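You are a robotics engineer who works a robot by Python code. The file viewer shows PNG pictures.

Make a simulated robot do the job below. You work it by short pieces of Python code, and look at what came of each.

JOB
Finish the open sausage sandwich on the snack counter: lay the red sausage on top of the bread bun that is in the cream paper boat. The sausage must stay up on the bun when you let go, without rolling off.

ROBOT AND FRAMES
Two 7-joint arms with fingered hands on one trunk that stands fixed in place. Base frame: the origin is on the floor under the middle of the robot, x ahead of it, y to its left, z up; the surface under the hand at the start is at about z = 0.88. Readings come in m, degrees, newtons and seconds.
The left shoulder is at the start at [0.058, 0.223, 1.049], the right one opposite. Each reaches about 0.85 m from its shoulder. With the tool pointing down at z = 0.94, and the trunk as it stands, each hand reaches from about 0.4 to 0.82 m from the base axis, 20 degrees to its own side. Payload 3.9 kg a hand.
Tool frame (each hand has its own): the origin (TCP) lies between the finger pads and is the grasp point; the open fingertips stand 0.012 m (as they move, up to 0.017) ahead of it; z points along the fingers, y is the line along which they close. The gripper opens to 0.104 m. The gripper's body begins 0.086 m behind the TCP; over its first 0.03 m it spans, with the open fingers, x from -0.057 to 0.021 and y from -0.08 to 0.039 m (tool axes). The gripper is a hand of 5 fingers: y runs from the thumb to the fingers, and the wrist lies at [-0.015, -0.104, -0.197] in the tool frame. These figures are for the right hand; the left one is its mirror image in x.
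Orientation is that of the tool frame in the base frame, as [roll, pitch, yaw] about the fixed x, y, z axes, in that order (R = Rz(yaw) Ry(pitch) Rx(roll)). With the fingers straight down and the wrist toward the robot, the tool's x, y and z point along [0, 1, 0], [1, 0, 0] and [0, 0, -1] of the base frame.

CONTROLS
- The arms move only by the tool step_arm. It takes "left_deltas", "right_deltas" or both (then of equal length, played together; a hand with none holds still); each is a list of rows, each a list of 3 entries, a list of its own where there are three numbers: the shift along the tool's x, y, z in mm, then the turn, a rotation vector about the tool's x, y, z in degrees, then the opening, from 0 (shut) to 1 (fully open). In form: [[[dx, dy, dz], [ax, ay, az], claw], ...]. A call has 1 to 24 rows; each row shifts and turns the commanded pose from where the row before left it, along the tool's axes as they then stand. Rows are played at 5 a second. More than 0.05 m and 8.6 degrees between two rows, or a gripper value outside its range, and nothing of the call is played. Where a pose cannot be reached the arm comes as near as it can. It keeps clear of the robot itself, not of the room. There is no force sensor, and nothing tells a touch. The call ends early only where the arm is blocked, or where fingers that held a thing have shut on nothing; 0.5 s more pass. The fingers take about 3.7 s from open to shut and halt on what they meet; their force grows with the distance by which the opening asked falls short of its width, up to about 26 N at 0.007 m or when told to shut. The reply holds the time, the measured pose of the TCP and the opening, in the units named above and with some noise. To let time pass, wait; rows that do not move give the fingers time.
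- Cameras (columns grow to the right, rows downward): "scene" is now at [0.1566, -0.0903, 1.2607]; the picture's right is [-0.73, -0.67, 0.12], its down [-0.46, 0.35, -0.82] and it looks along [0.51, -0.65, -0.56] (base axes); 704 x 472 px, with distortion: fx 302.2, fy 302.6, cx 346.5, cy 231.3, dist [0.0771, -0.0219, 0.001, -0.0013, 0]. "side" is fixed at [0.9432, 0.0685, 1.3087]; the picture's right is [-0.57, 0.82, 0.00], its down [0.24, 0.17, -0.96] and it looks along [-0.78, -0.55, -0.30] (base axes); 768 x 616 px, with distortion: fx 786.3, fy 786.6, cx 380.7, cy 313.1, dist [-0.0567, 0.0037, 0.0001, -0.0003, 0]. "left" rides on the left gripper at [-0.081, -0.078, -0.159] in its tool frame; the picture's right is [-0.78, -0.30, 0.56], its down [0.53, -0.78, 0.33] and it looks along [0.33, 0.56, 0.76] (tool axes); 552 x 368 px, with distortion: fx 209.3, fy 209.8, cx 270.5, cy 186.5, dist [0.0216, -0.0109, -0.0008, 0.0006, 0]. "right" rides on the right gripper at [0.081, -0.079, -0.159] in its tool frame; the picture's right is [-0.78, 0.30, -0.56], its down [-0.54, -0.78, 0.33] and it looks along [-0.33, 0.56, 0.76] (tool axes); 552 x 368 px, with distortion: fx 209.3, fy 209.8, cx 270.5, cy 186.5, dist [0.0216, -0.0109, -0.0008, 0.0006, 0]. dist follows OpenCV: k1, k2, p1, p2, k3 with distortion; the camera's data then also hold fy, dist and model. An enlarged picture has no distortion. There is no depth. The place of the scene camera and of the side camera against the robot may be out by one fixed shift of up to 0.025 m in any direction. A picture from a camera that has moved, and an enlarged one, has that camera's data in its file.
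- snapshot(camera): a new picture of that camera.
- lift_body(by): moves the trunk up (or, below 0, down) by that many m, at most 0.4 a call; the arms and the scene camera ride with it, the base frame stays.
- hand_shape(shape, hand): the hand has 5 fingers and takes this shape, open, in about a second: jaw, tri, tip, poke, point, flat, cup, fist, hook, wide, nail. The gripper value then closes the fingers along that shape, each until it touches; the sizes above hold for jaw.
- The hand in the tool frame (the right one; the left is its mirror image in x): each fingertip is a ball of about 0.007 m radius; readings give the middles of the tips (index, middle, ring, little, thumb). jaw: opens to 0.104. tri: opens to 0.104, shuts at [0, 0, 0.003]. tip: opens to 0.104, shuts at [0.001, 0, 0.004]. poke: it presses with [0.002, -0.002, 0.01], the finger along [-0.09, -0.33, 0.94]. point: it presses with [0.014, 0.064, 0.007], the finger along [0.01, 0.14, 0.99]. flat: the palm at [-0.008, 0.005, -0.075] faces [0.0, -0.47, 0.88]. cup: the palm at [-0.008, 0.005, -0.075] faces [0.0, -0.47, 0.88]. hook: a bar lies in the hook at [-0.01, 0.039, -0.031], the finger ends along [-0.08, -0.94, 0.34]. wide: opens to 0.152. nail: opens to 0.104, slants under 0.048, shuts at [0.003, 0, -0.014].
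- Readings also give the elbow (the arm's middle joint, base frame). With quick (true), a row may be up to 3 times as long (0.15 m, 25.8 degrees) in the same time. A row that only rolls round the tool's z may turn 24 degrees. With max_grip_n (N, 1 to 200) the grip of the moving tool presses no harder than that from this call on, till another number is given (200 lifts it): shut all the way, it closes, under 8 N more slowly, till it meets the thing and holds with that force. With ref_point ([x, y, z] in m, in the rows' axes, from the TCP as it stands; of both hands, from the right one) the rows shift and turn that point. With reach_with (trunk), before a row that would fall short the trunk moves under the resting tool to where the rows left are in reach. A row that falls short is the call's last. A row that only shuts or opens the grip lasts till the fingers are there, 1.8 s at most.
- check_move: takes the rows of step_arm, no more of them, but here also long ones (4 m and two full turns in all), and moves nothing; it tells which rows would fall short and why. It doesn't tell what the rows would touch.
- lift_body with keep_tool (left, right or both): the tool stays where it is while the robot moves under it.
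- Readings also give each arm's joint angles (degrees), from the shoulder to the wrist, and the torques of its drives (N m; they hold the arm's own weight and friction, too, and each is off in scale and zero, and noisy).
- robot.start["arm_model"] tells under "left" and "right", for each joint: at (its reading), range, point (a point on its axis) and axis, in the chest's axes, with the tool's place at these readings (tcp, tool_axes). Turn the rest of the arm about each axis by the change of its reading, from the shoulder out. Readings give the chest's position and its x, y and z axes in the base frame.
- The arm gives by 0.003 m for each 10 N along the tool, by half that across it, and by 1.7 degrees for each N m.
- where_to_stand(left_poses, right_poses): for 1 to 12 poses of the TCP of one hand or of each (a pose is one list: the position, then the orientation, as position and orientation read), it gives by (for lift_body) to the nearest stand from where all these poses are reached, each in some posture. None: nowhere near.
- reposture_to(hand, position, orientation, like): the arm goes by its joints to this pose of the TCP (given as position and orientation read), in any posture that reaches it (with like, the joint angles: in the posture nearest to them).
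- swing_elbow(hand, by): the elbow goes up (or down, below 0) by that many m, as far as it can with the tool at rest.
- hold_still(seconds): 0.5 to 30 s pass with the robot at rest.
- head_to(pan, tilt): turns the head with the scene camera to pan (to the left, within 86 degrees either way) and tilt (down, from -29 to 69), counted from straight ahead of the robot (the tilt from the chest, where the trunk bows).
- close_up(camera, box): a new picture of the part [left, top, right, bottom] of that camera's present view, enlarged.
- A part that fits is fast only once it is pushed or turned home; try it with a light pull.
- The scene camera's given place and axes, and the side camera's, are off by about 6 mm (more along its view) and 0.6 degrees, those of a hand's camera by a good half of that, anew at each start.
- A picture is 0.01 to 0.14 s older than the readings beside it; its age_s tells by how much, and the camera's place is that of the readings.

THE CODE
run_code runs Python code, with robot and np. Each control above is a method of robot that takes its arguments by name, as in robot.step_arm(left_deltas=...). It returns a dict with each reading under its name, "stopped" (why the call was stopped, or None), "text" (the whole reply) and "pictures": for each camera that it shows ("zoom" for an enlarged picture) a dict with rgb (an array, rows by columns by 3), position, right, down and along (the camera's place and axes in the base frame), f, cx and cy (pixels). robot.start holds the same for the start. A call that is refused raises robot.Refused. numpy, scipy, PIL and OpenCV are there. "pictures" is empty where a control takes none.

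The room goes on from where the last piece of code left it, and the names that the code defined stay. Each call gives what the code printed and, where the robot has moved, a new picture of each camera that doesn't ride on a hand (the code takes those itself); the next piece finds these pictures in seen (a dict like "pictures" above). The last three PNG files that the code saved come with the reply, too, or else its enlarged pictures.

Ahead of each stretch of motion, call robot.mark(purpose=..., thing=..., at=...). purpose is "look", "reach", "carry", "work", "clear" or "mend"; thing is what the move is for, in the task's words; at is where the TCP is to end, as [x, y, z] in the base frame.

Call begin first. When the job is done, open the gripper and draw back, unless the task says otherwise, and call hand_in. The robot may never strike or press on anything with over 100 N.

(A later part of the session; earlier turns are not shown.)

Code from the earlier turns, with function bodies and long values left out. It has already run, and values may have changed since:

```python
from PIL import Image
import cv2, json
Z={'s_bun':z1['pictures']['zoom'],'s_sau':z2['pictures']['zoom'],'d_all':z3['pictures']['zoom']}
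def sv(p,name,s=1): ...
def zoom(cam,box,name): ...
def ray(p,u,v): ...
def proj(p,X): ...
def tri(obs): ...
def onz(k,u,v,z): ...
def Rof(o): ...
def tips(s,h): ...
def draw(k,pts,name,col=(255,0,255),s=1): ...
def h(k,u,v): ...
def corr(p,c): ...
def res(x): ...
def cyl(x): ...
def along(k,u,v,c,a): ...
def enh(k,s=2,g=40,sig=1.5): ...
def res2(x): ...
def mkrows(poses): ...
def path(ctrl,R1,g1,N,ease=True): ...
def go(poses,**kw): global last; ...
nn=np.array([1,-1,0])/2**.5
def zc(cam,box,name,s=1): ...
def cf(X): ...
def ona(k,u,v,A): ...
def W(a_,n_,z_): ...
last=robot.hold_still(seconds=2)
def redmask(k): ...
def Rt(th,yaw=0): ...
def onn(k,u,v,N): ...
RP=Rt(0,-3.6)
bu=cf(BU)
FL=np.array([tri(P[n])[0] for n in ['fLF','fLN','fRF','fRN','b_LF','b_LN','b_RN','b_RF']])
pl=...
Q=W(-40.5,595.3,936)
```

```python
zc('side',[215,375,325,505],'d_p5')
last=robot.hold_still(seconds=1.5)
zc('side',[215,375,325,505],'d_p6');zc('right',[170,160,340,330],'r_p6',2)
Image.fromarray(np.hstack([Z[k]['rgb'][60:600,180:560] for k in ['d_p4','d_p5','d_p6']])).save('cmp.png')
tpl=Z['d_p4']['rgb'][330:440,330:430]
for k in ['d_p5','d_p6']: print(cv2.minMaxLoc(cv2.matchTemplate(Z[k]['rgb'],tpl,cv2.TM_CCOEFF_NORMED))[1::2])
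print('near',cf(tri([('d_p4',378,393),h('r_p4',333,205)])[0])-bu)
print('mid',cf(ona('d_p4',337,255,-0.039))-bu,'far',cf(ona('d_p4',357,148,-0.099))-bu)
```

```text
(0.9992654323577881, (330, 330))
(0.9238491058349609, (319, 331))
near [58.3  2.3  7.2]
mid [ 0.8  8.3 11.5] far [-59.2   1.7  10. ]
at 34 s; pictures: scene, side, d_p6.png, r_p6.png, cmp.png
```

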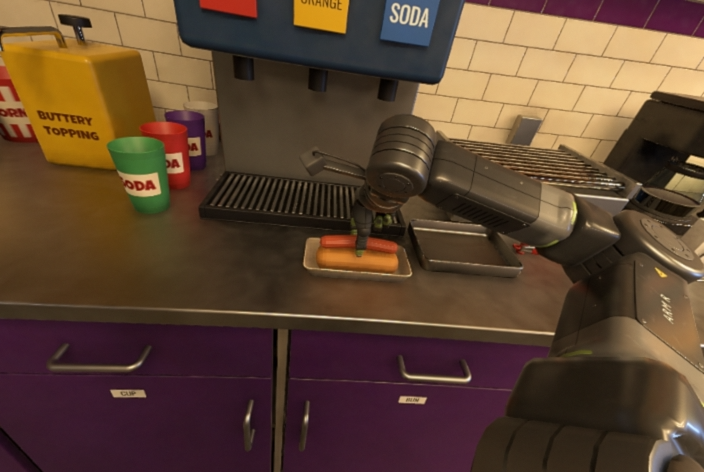

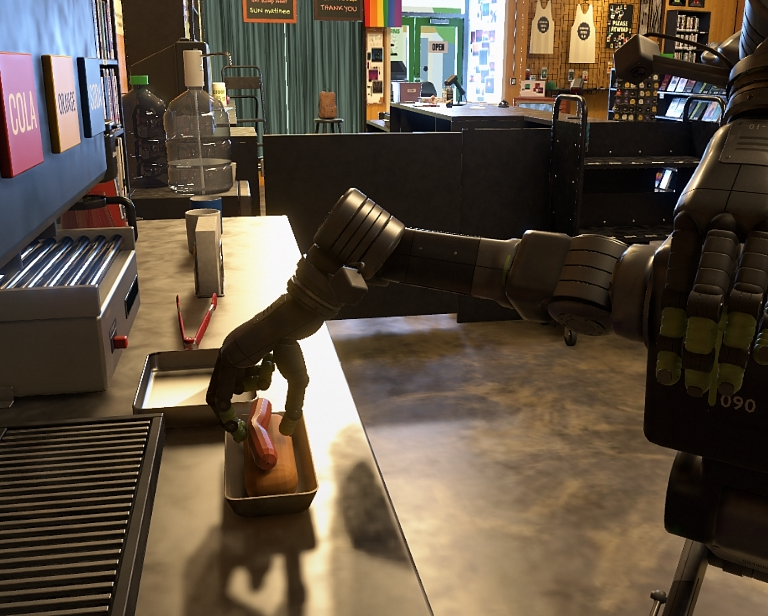

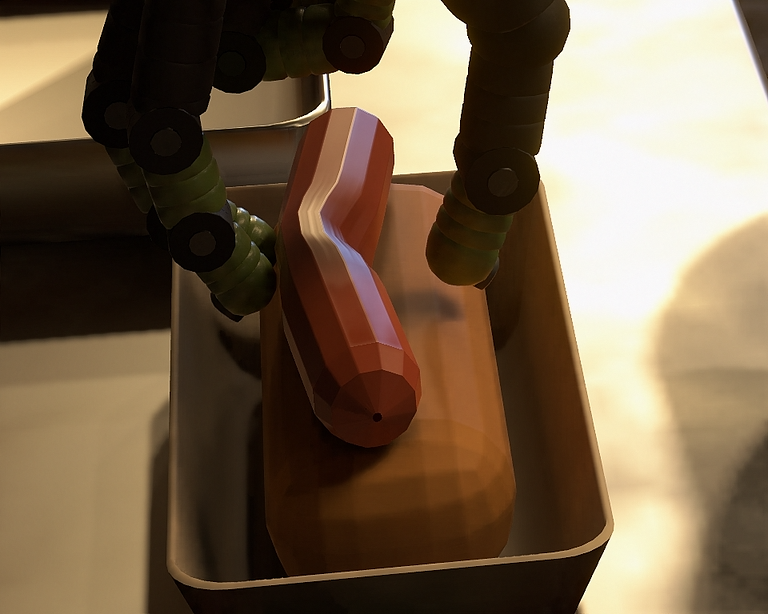

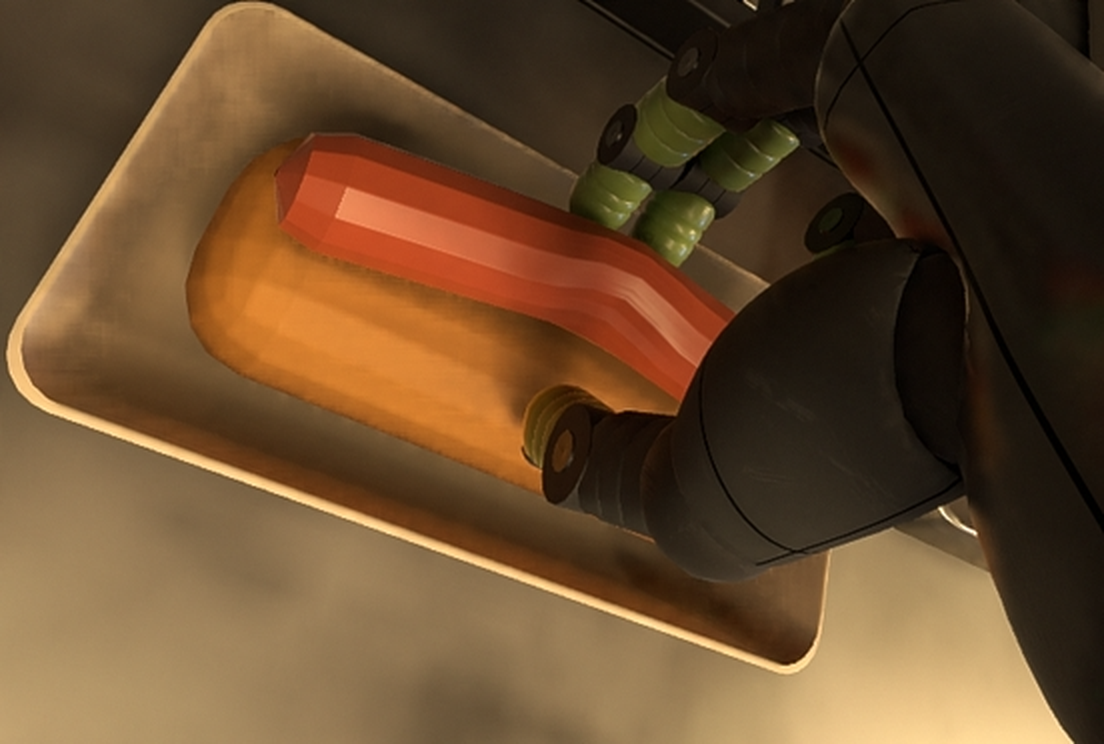

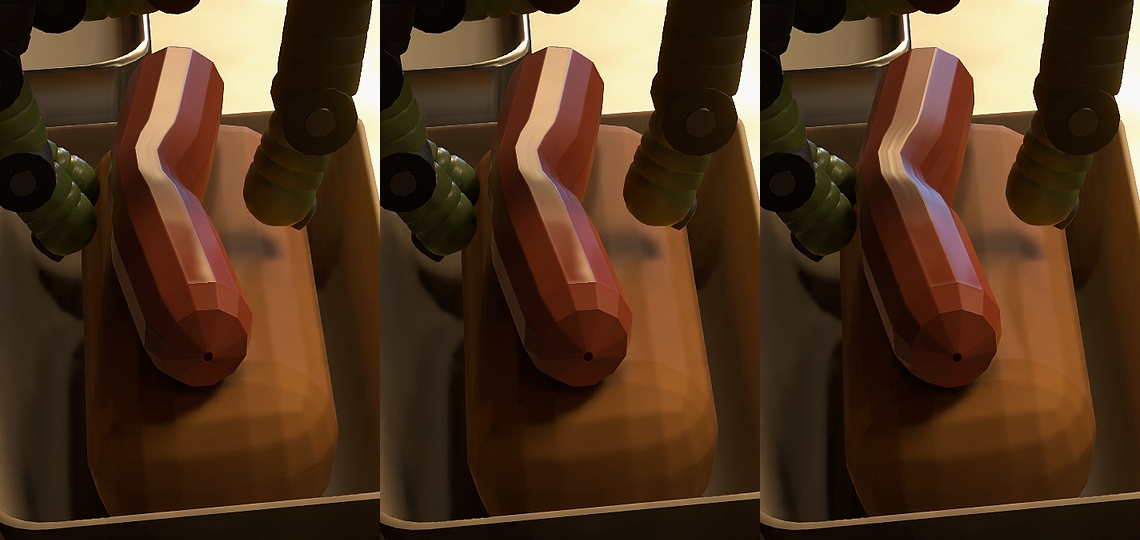

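```python
robot.mark(purpose='mend',thing='red sausage',at=W(-40.5,594,937).round(4).tolist())
Q2=W(-40.5,601.3,936.5)
go([(W(-40.5,596.8,936.5),RP,0.275),(W(-40.5,598.5,936.5),RP,0.24),(W(-40.5,600.2,936.5),RP,0.205),(Q2,RP,0.17),(Q2,RP,0.075),(Q2,RP,0.075)],max_grip_n=3)
print(cf(np.array(last['right_position']))-bu,[cf(t)-bu for t in tips(last,'right')[[0,1,4]]])
zc('side',[215,375,325,505],'d_q1')
zc('right',[170,160,340,330],'r_q1',2)
zc('scene',[295,195,425,290],'s_q1')
```

```text
stopped None cmd [ 0.3965 -0.4538  0.9365]
time 35.3
right_position [0.3962, -0.4544, 0.9379]
right_orientation [-179.8, -0.3, 41.5]
right_width 0.0171
right_shape tri
right_fingertips [[0.0091, 0.0138, 0.0048], [-0.0078, 0.0138, 0.0031], [-0.0246, -0.0073, -0.0606], [-0.0372, -0.0079, -0.0653], [-0.0002, -0.0143, 0.0019]]
right_joint angles [-40.5, 89.6, 69.1, 127.8, 64.0, -100.2, 79.1]
right_joint torques [2.87, 6.14, 4.04, 0.02, -0.43, 0.17, 0.12]
right_elbow [0.077, -0.5498, 1.053]
chest position [0.0194, -0.0028, 1.0564]
[-1.4 12.1 13.5] [array([ 6.9, 26.4,  8.7]), array([-10. ,  25.4,  10.3]), array([-0.7, -2.2, 11.6])]
at 35 s; pictures: scene, side, d_q1.png, r_q1.png, s_q1.png
```

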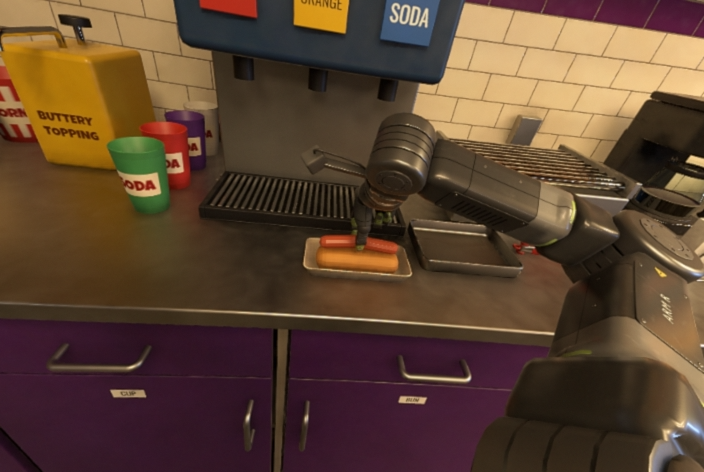

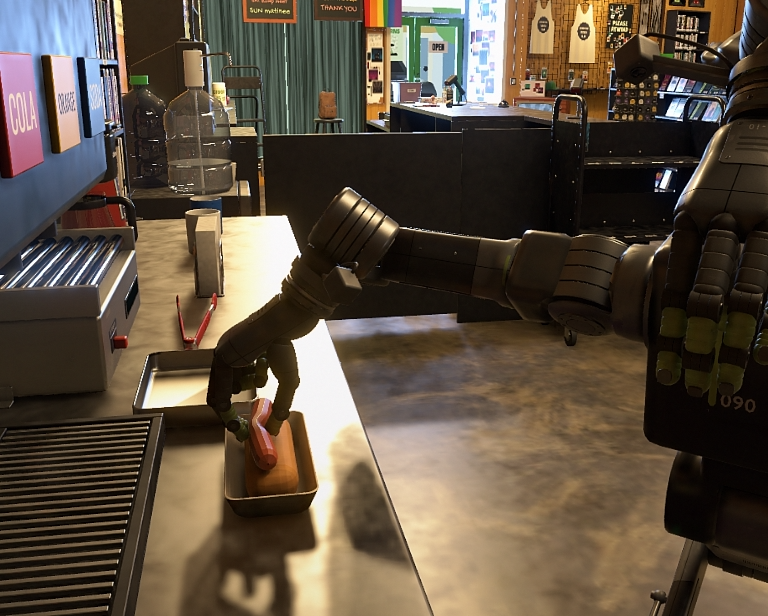

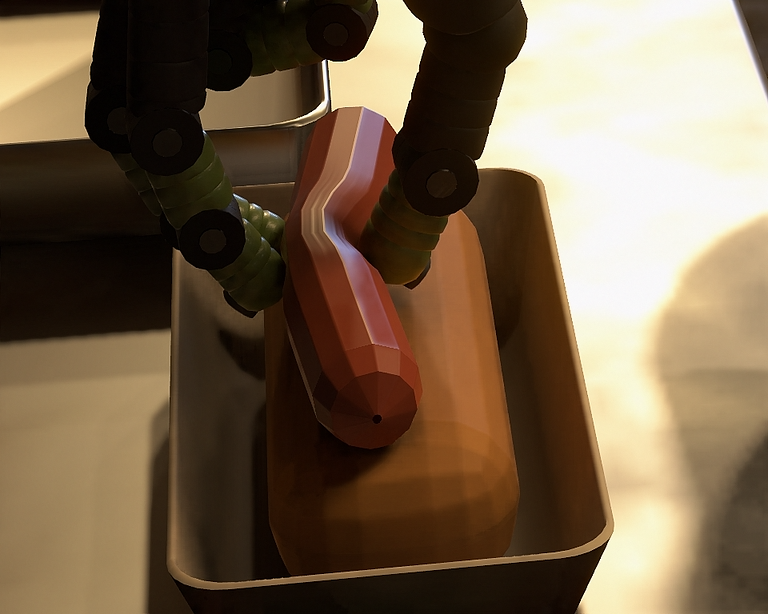

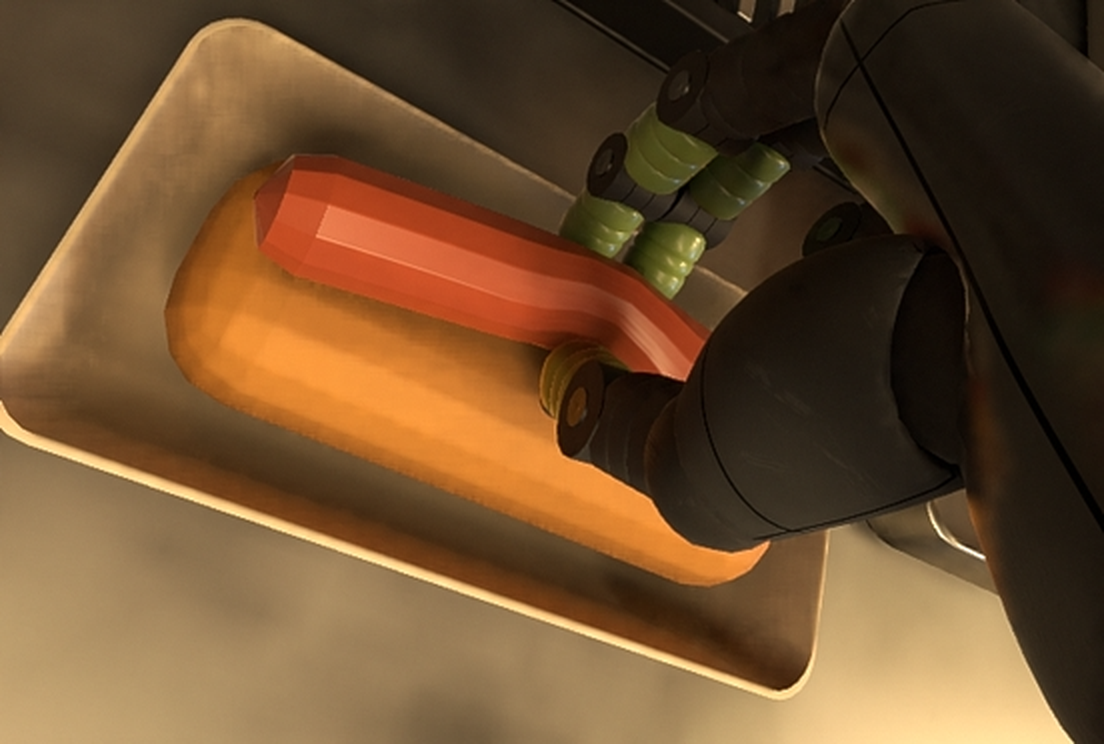

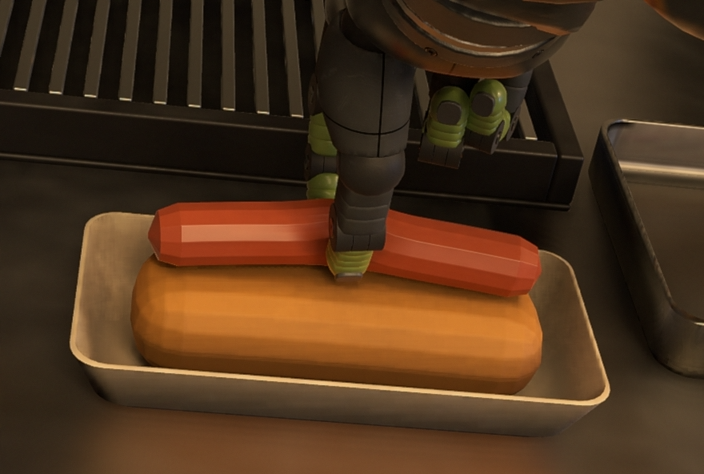

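```python
last=robot.hold_still(seconds=0.8)
print(last['right_width'],last['right_fingertips'])
print(cf(np.array(last['right_position']))-bu,[cf(t)-bu for t in tips(last,'right')[[0,1,4]]])
zc('side',[215,375,325,505],'d_q2')
```

```text
0.016 [[0.0091, 0.0138, 0.0048], [-0.0073, 0.0132, 0.0039], [-0.0245, -0.0056, -0.0615], [-0.0375, -0.0069, -0.0662], [-0.0002, -0.0143, 0.0019]]
[-1.4 12.1 13.5] [array([ 6.9, 26.4,  8.7]), array([-9.4, 24.8,  9.5]), array([-0.7, -2.2, 11.6])]
at 36 s; pictures: scene, side, d_q2.png
```

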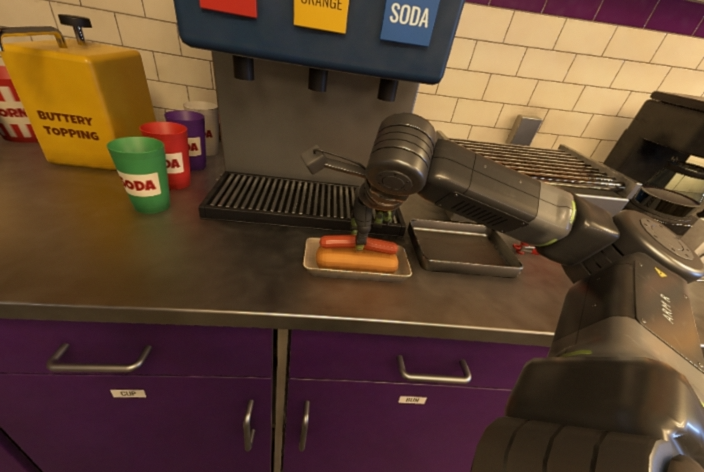

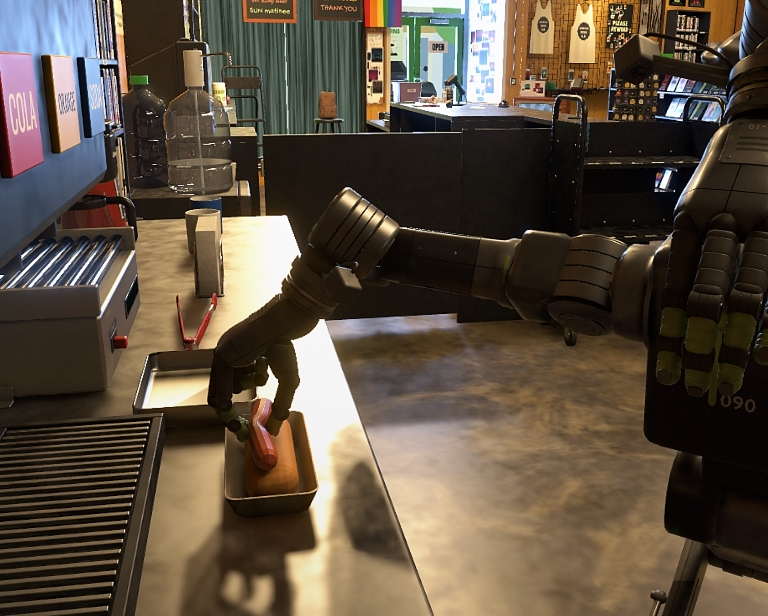

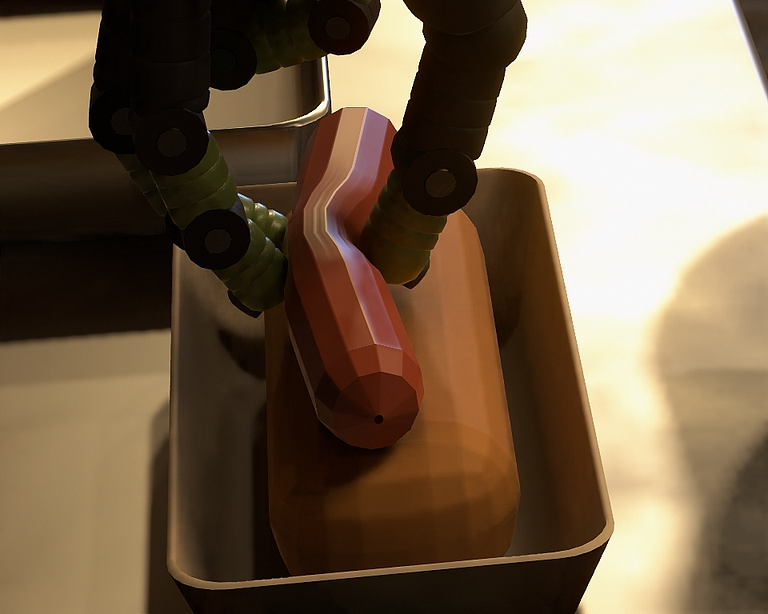

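```python
go([(Q2,RP,0.045)],max_grip_n=3.5)
print(cf(np.array(last['right_position']))-bu,[cf(t)-bu for t in tips(last,'right')[[0,1,4]]])
zc('side',[215,375,325,505],'d_q3')
zc('right',[170,160,340,330],'r_q3',2)
```

```text
stopped None cmd [ 0.3965 -0.4538  0.9365]
time 36.6
right_position [0.3962, -0.4544, 0.9379]
right_orientation [-179.8, -0.3, 41.5]
right_width 0.0157
right_shape tri
right_fingertips [[0.0097, 0.0129, 0.0028], [-0.009, 0.013, 0.0016], [-0.0245, -0.0056, -0.0615], [-0.0371, -0.0073, -0.0671], [0.0003, -0.0139, 0.0019]]
right_joint angles [-40.4, 89.5, 69.1, 127.8, 64.0, -100.2, 79.1]
right_joint torques [2.64, 6.19, 4.06, 0.14, -0.47, 0.23, 0.1]
right_elbow [0.077, -0.5498, 1.053]
chest position [0.0194, -0.0028, 1.0564]
[-1.4 12.1 13.5] [array([ 7.6, 25.5, 10.7]), array([-11.1,  24.5,  11.8]), array([-0.2, -1.8, 11.7])]
at 37 s; pictures: scene, side, d_q3.png, r_q3.png
```

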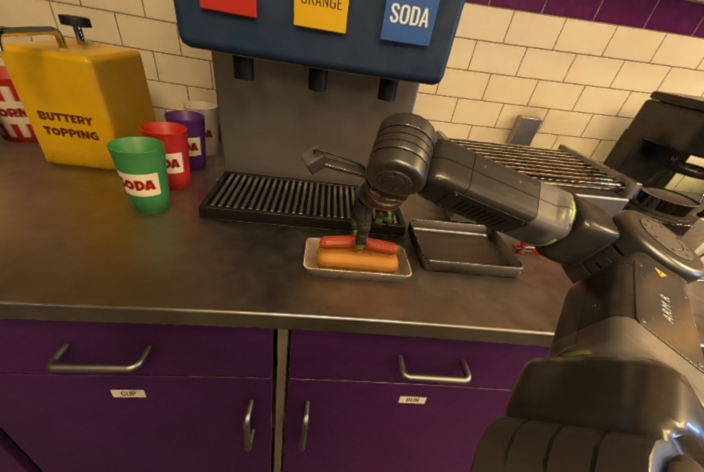

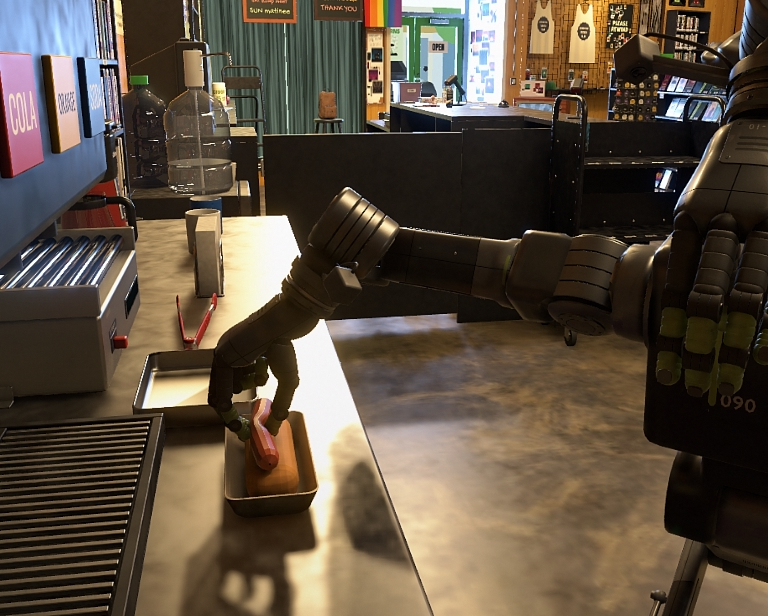

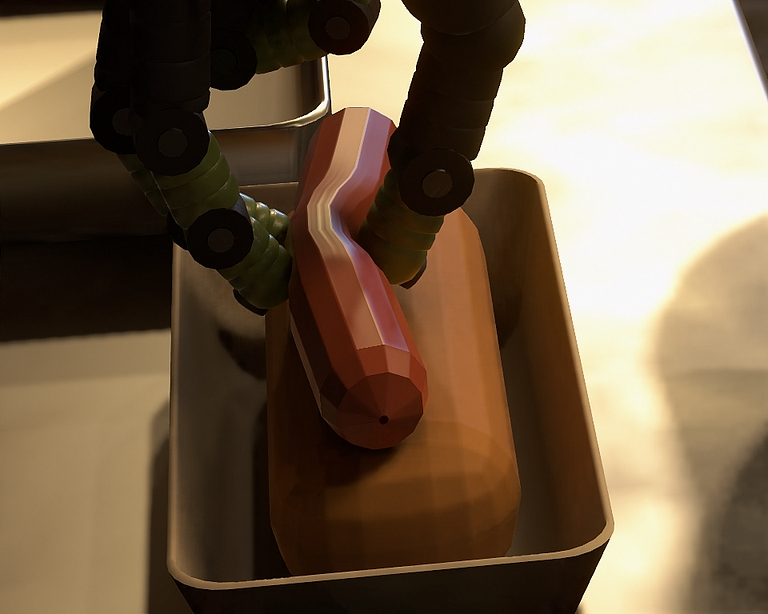

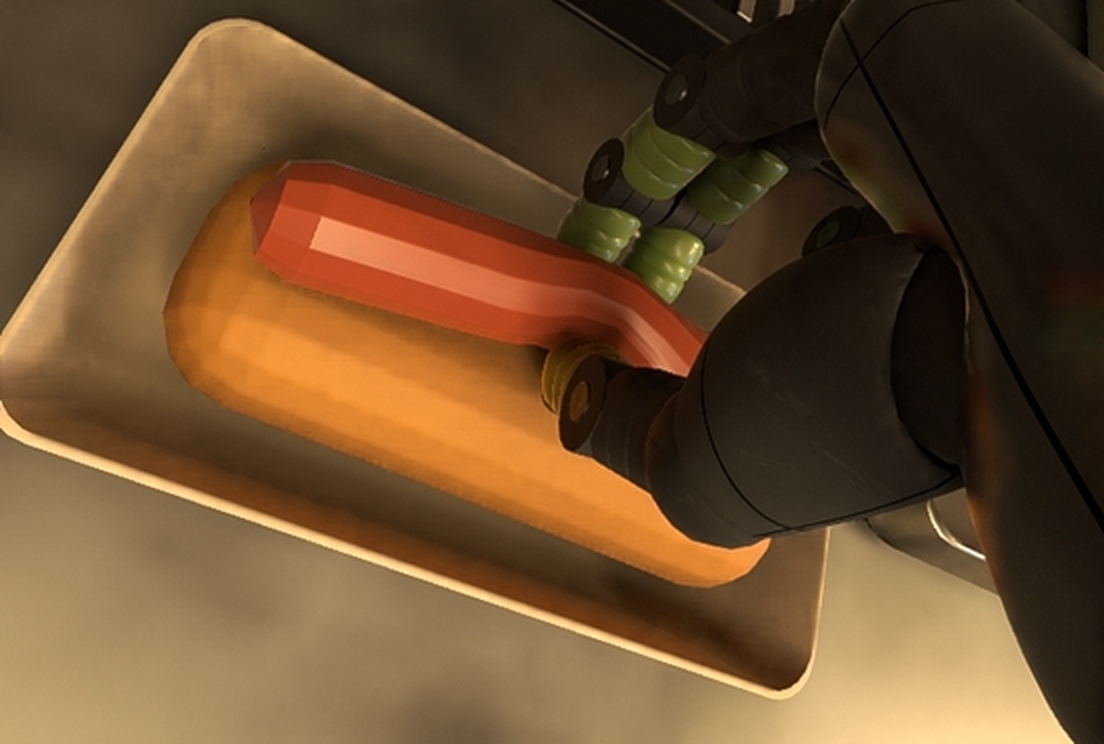

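```python
go([(W(-40.5,n_,z_),RP,0.045) for n_,z_ in [(601.3,938),(601,941),(600,944.5),(598.5,948),(597,951)]])
print(cf(np.array(last['right_position']))-bu,[cf(t)-bu for t in tips(last,'right')[[0,1,4]]])
zc('side',[215,375,325,505],'d_q4')
zc('right',[170,160,340,330],'r_q4',2)
zc('scene',[295,195,425,290],'s_q4')
```

```text
stopped None cmd [ 0.3935 -0.4508  0.951 ]
time 38.1
right_position [0.3937, -0.4499, 0.9523]
right_orientation [-180.0, 0.1, 41.3]
right_width 0.015
right_shape tri
right_fingertips [[0.0097, 0.0129, 0.0028], [-0.009, 0.013, 0.0016], [-0.025, -0.0065, -0.0618], [-0.0371, -0.0073, -0.0671], [0.0003, -0.0139, 0.0019]]
right_joint angles [-38.7, 90.7, 70.2, 127.5, 66.0, -102.8, 78.6]
right_joint torques [3.18, 6.79, 4.06, -0.51, -0.46, 0.25, 0.06]
right_elbow [0.0795, -0.5533, 1.0592]
chest position [0.0195, -0.0028, 1.0564]
[ 0.1  7.1 27.9] [array([ 8.9, 20.6, 25.1]), array([-9.8, 19.5, 26.3]), array([ 1.3, -6.7, 26. ])]
at 38 s; pictures: scene, side, d_q4.png, r_q4.png, s_q4.png
```

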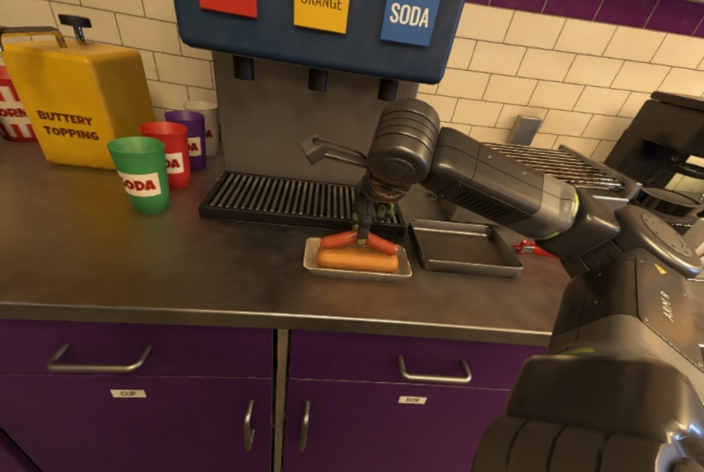

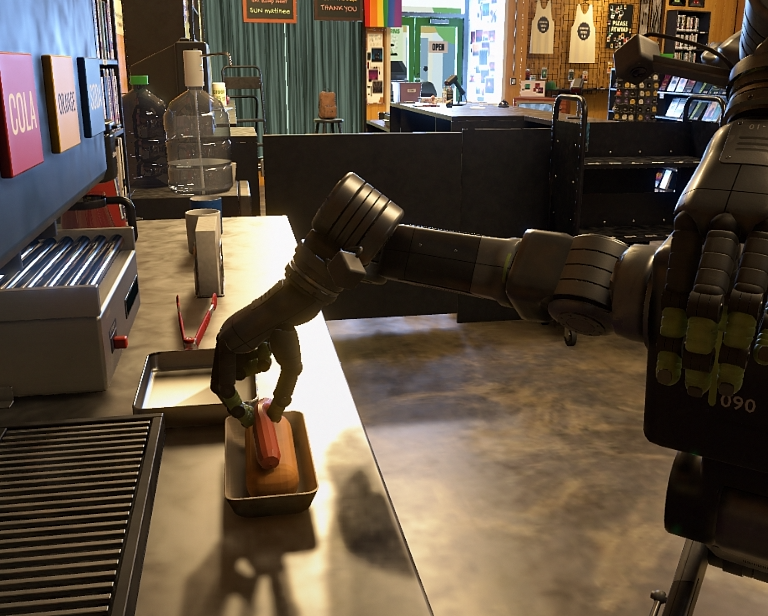

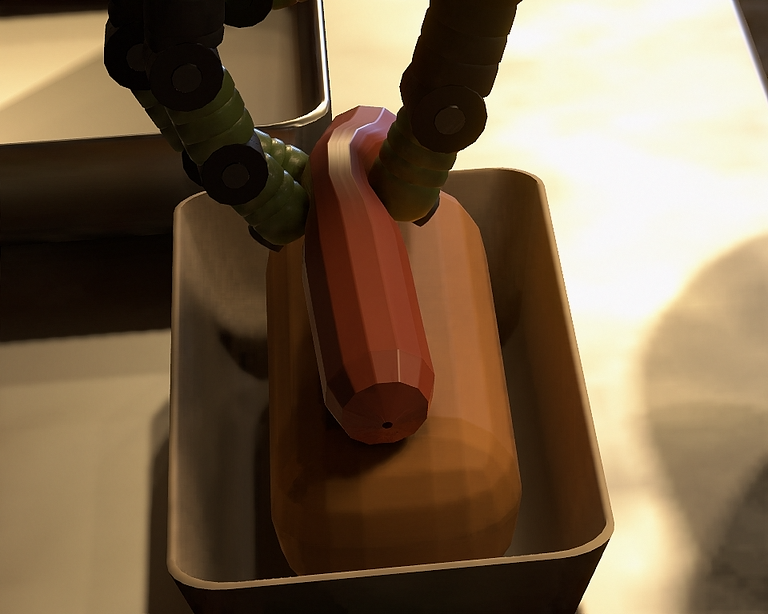

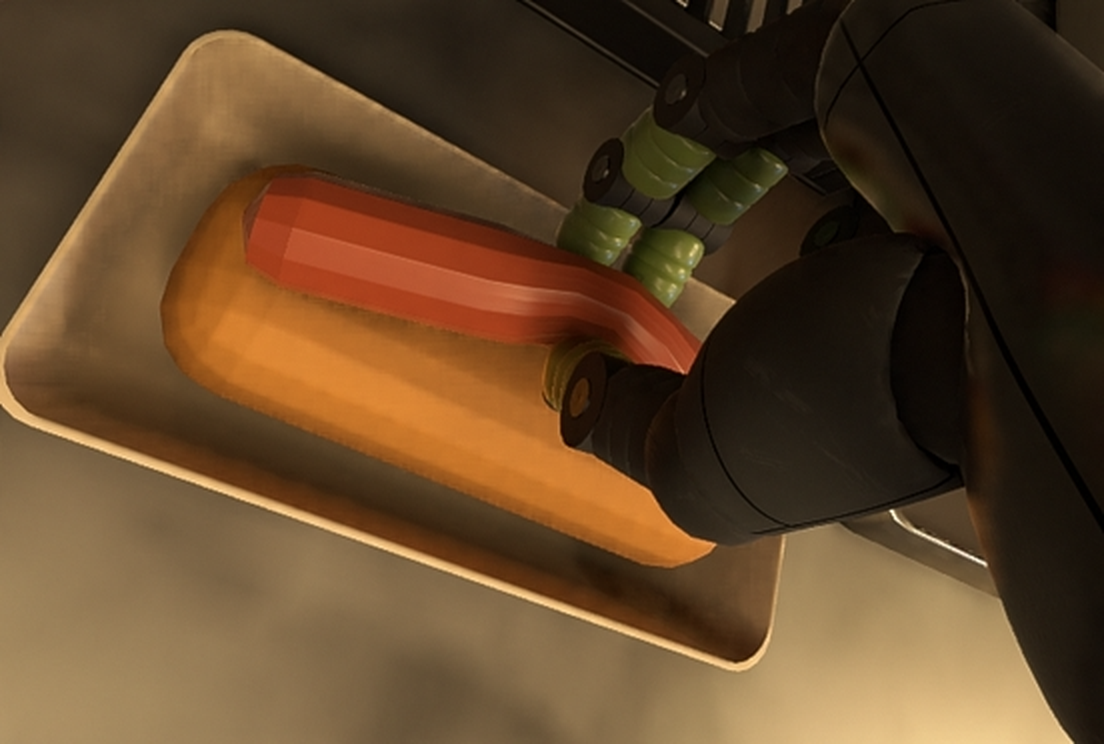

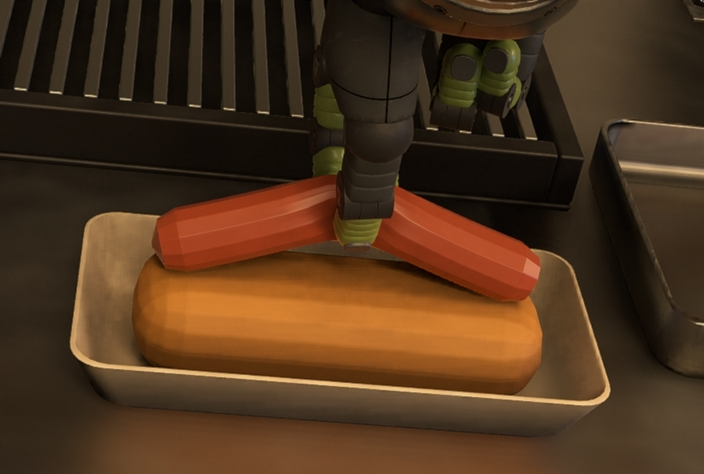

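```python
go([(W(-40.5,n_,z_),RP,0.045) for n_,z_ in [(596.5,954),(596,958),(595.5,962),(595,965.5),(594.7,968)]])
print(cf(np.array(last['right_position']))-bu,[cf(t)-bu for t in tips(last,'right')[[0,1,4]]])
zc('side',[215,375,325,505],'d_q5')
zc('right',[170,160,340,330],'r_q5',2)
zc('scene',[295,195,425,290],'s_q5')
```

```text
stopped None cmd [ 0.3919 -0.4492  0.968 ]
time 39.4
right_position [0.3922, -0.4477, 0.9694]
right_orientation [-180.0, 0.1, 41.3]
right_width 0.0149
right_shape tri
right_fingertips [[0.0097, 0.0129, 0.0028], [-0.0073, 0.0116, 0.0036], [-0.025, -0.0065, -0.0618], [-0.0371, -0.0073, -0.0671], [0.0003, -0.0139, 0.0019]]
right_joint angles [-36.7, 91.8, 71.4, 126.8, 68.1, -105.0, 78.0]
right_joint torques [3.16, 6.79, 3.98, -0.65, -0.44, 0.17, 0.11]
right_elbow [0.0873, -0.5471, 1.0647]
chest position [0.0195, -0.0027, 1.0564]
[ 0.6  4.5 45. ] [array([ 9.4, 18. , 42.2]), array([-7.5, 15.6, 41.4]), array([ 1.7, -9.4, 43.1])]
at 39 s; pictures: scene, side, d_q5.png, r_q5.png, s_q5.png
```

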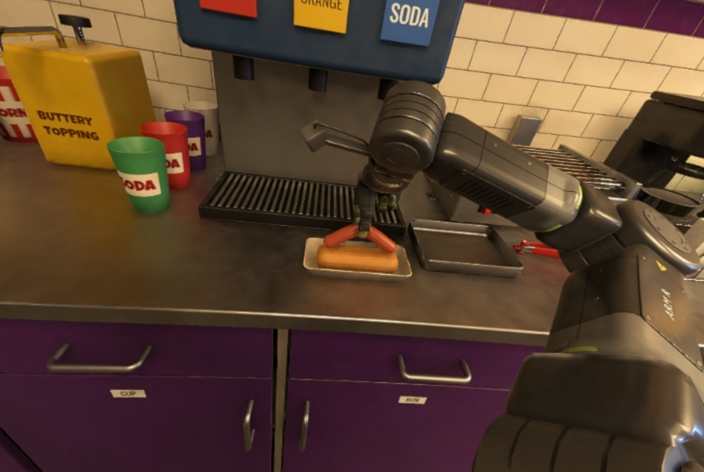

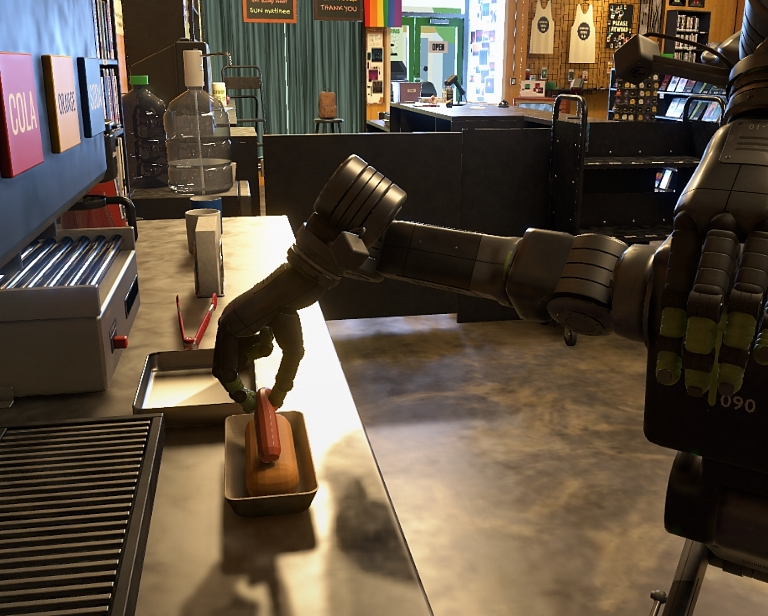

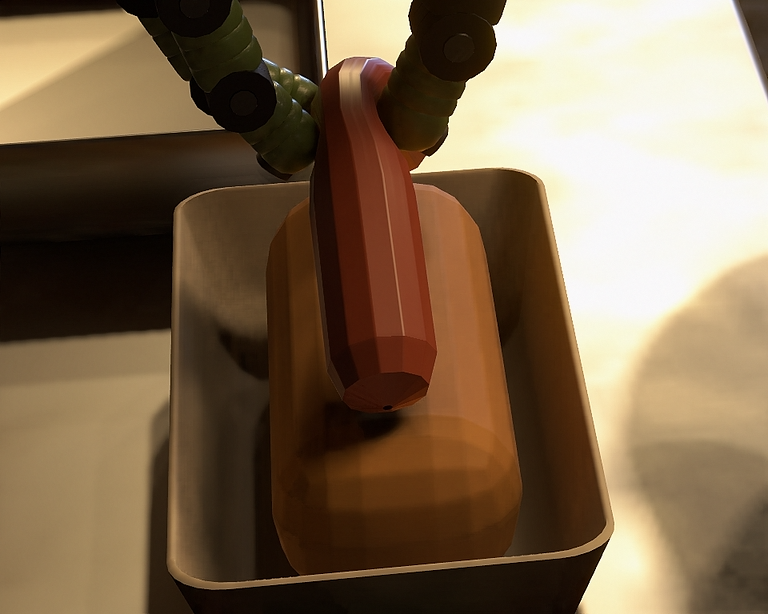

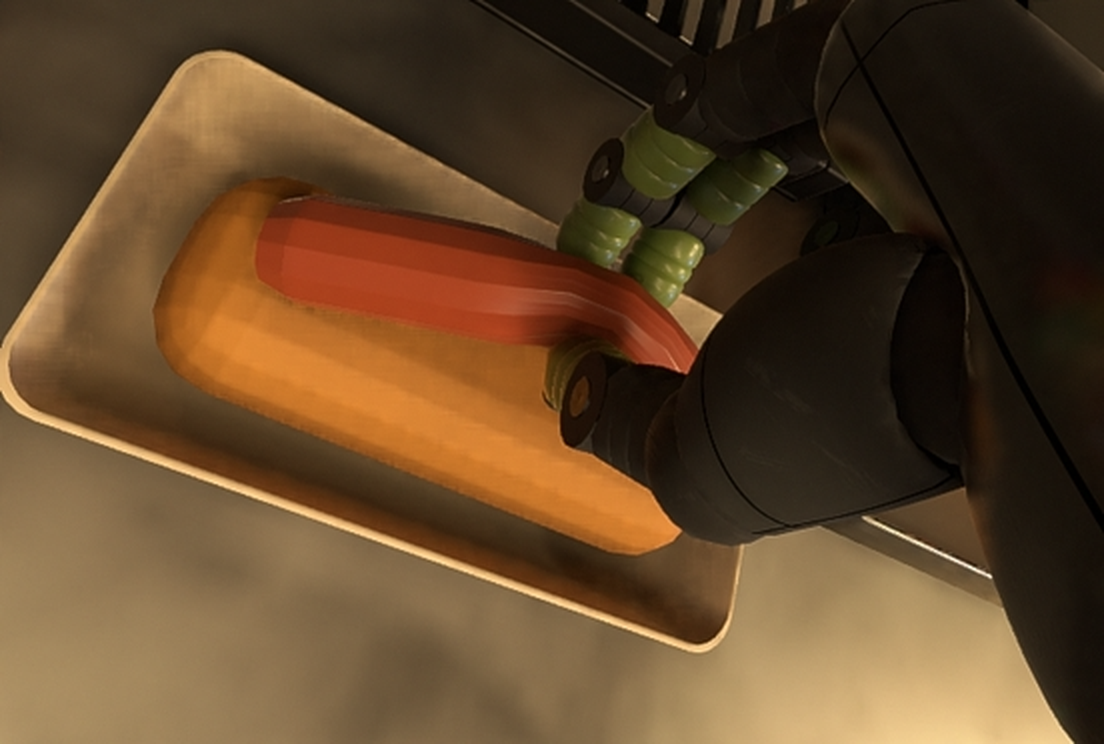

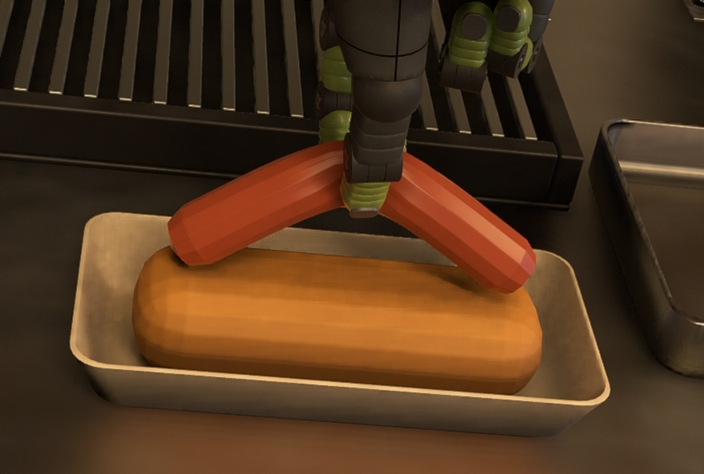

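```python
t=tri([('s_q5',198,232),('d_q5',382,373),h('r_q5',297,251)]);print('near ring',cf(t[0])-bu,t[1])
for N in (0.582,0.585,0.588,0.591):
    X=onn('s_q5',506,260,N);print(cf(X)-bu,proj(Z['d_q5'],X),proj(Z['d_q5'],X-nn*0.011))
print('mid',cf(ona('d_q5',353,115,-0.039))-bu)
print('p6 near',cf(ona('d_p6',365,395,0.019))-bu,'mid',cf(ona('d_p6',324,255,-0.039))-bu,'far',cf(ona('d_p6',348,148,-0.099))-bu)
draw('d_q5',FL,'a',s=2);enh('d_q5')
```

```text
near ring [55.6  0.5 11. ] [2.3, 0.9, 1.9]
[-54.4  -7.4  18.4] [[395.2733 120.8768]] [[442.439  117.4113]]
[-55.3  -4.4  16.3] [[382.6026 128.7609]] [[429.7384 125.2826]]
[-56.3  -1.4  14.1] [[369.9625 136.6258]] [[417.0686 133.1348]]
[-57.2   1.6  11.9] [[357.3531 144.4716]] [[404.4293 140.9681]]
mid [ 0.8  3.3 44.6]
p6 near [58.8  4.7  7.2] mid [ 0.8 11.1 11.7] far [-59.2   3.8  10.2]
at 39 s; pictures: a.png, e_d_q5.png
```

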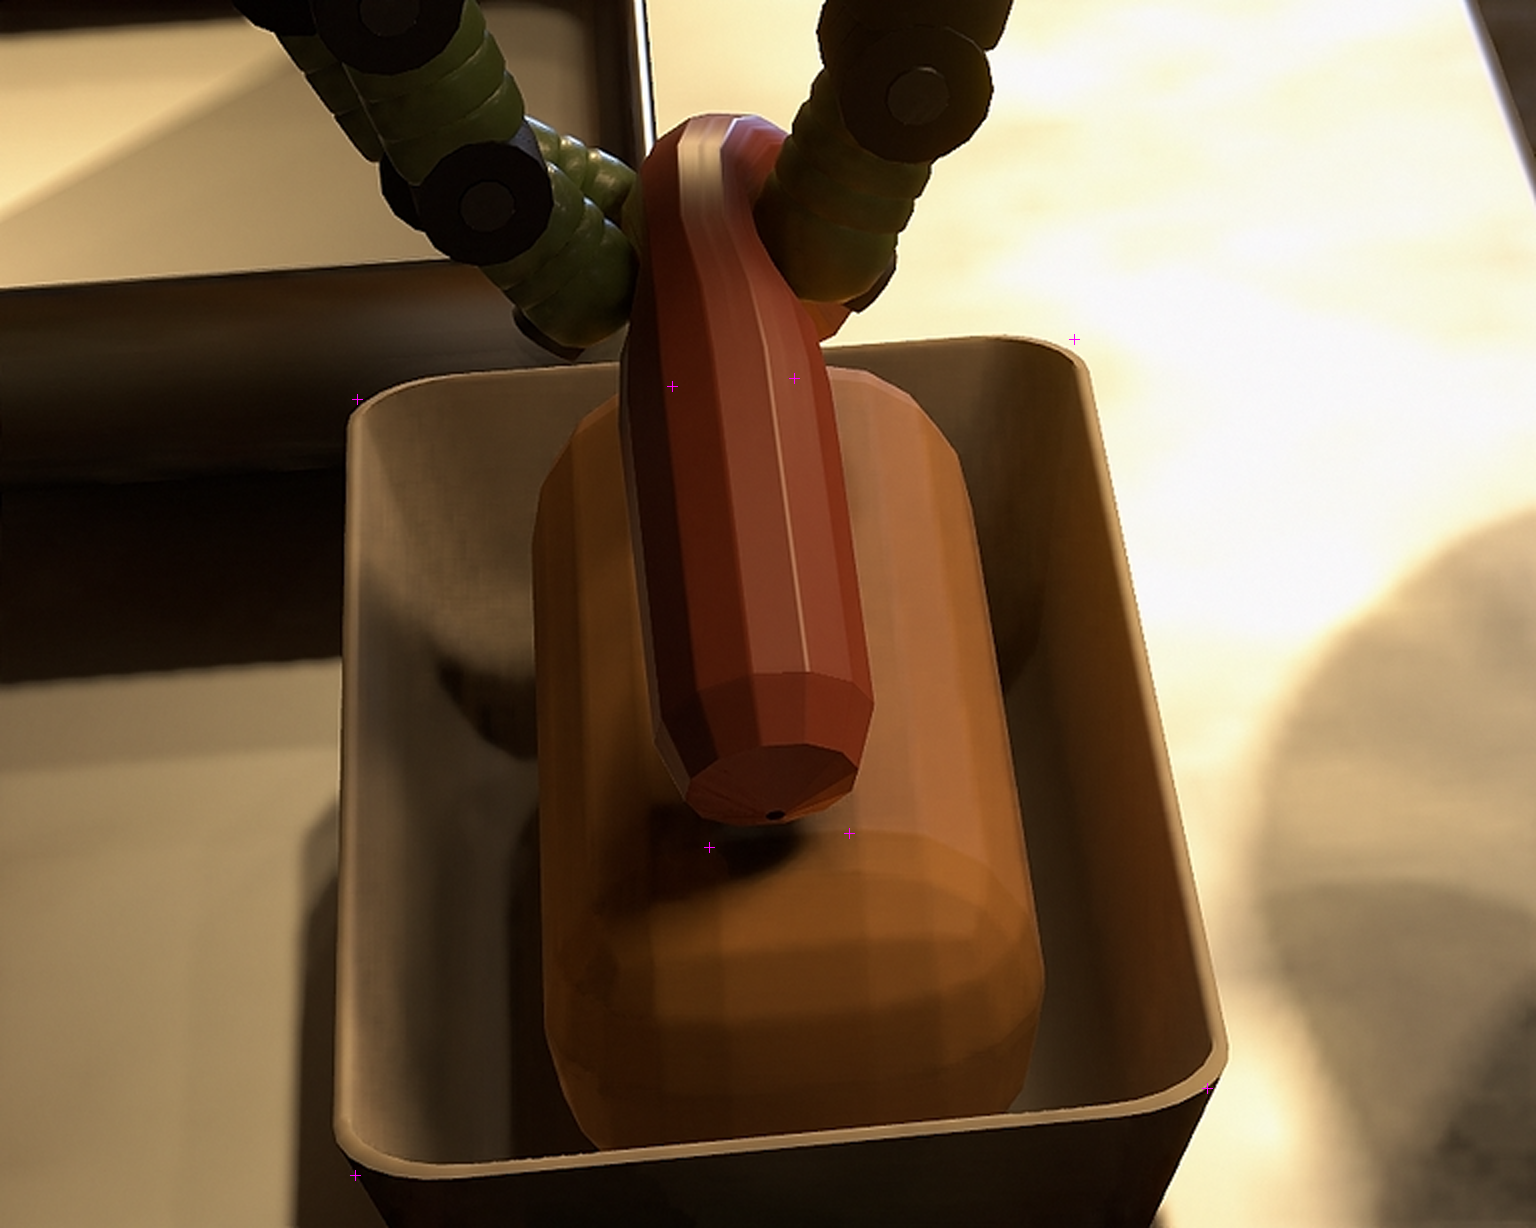

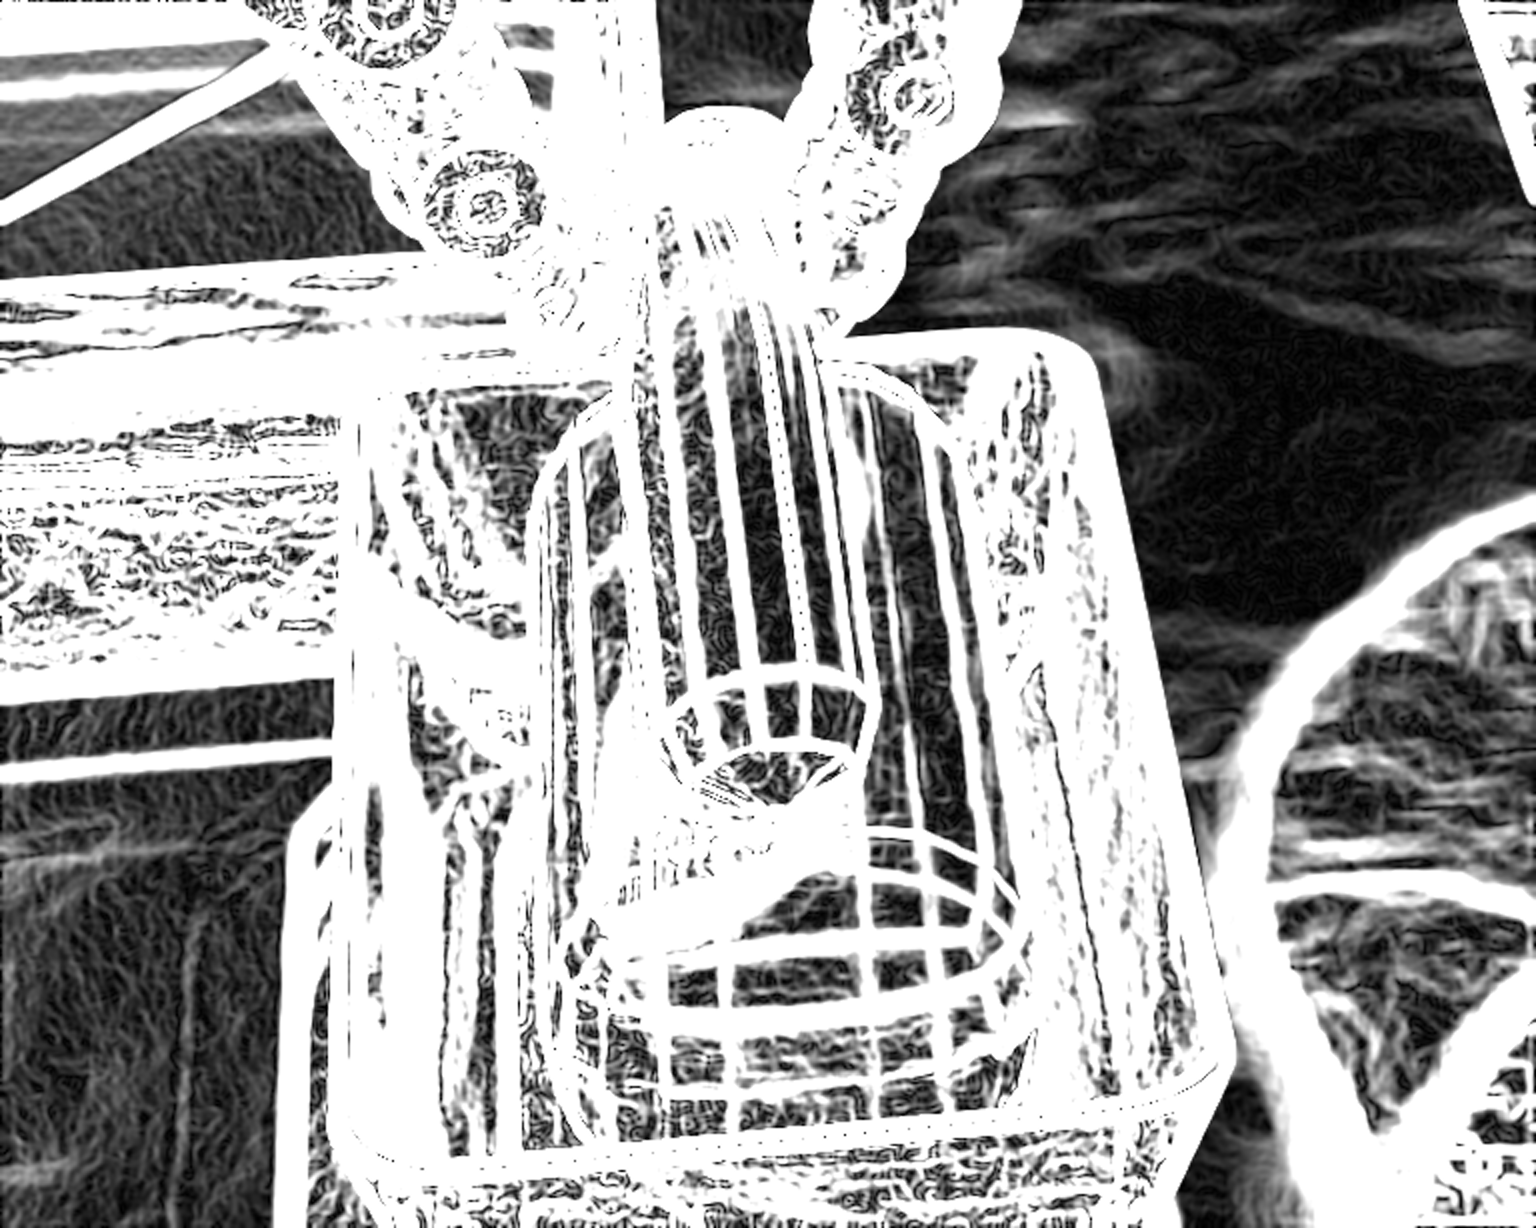

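```python
RQ=Rt(0,-0.9)
go([(W(-40.5,593,968.5),Rt(0,-2.3),0.045),(W(-40.5,591,968.5),RQ,0.045)]+[(W(-40.5,590.8,z_),RQ,0.045) for z_ in [967.5,965,961,957,953,949,945,941.5,939,937]])
print(cf(np.array(last['right_position']))-bu,[cf(t)-bu for t in tips(last,'right')[[0,1,4]]])
zc('side',[215,375,325,505],'d_q6')
zc('right',[170,160,340,330],'r_q6',2)
zc('scene',[295,195,425,290],'s_q6')
```

```text
stopped None cmd [ 0.3891 -0.4464  0.937 ]
time 42.1
right_position [0.3888, -0.4455, 0.9396]
right_orientation [179.7, 0.2, 44.0]
right_width 0.0149
right_shape tri
right_fingertips [[0.0097, 0.0129, 0.0028], [-0.0073, 0.0116, 0.0036], [-0.025, -0.0065, -0.0618], [-0.0371, -0.0073, -0.0671], [0.0003, -0.0139, 0.0019]]
right_joint angles [-38.4, 88.6, 68.0, 130.0, 64.3, -100.5, 77.4]
right_joint torques [2.41, 6.02, 3.76, 0.1, -0.45, 0.21, 0.12]
right_elbow [0.0705, -0.5529, 1.0495]
chest position [0.0194, -0.0027, 1.0564]
[-0.3  0.5 15.2] [array([ 9.2, 13.6, 12.4]), array([-7.8, 12. , 11.7]), array([  0.2, -13.3,  13.2])]
at 42 s; pictures: scene, side, d_q6.png, r_q6.png, s_q6.png
```

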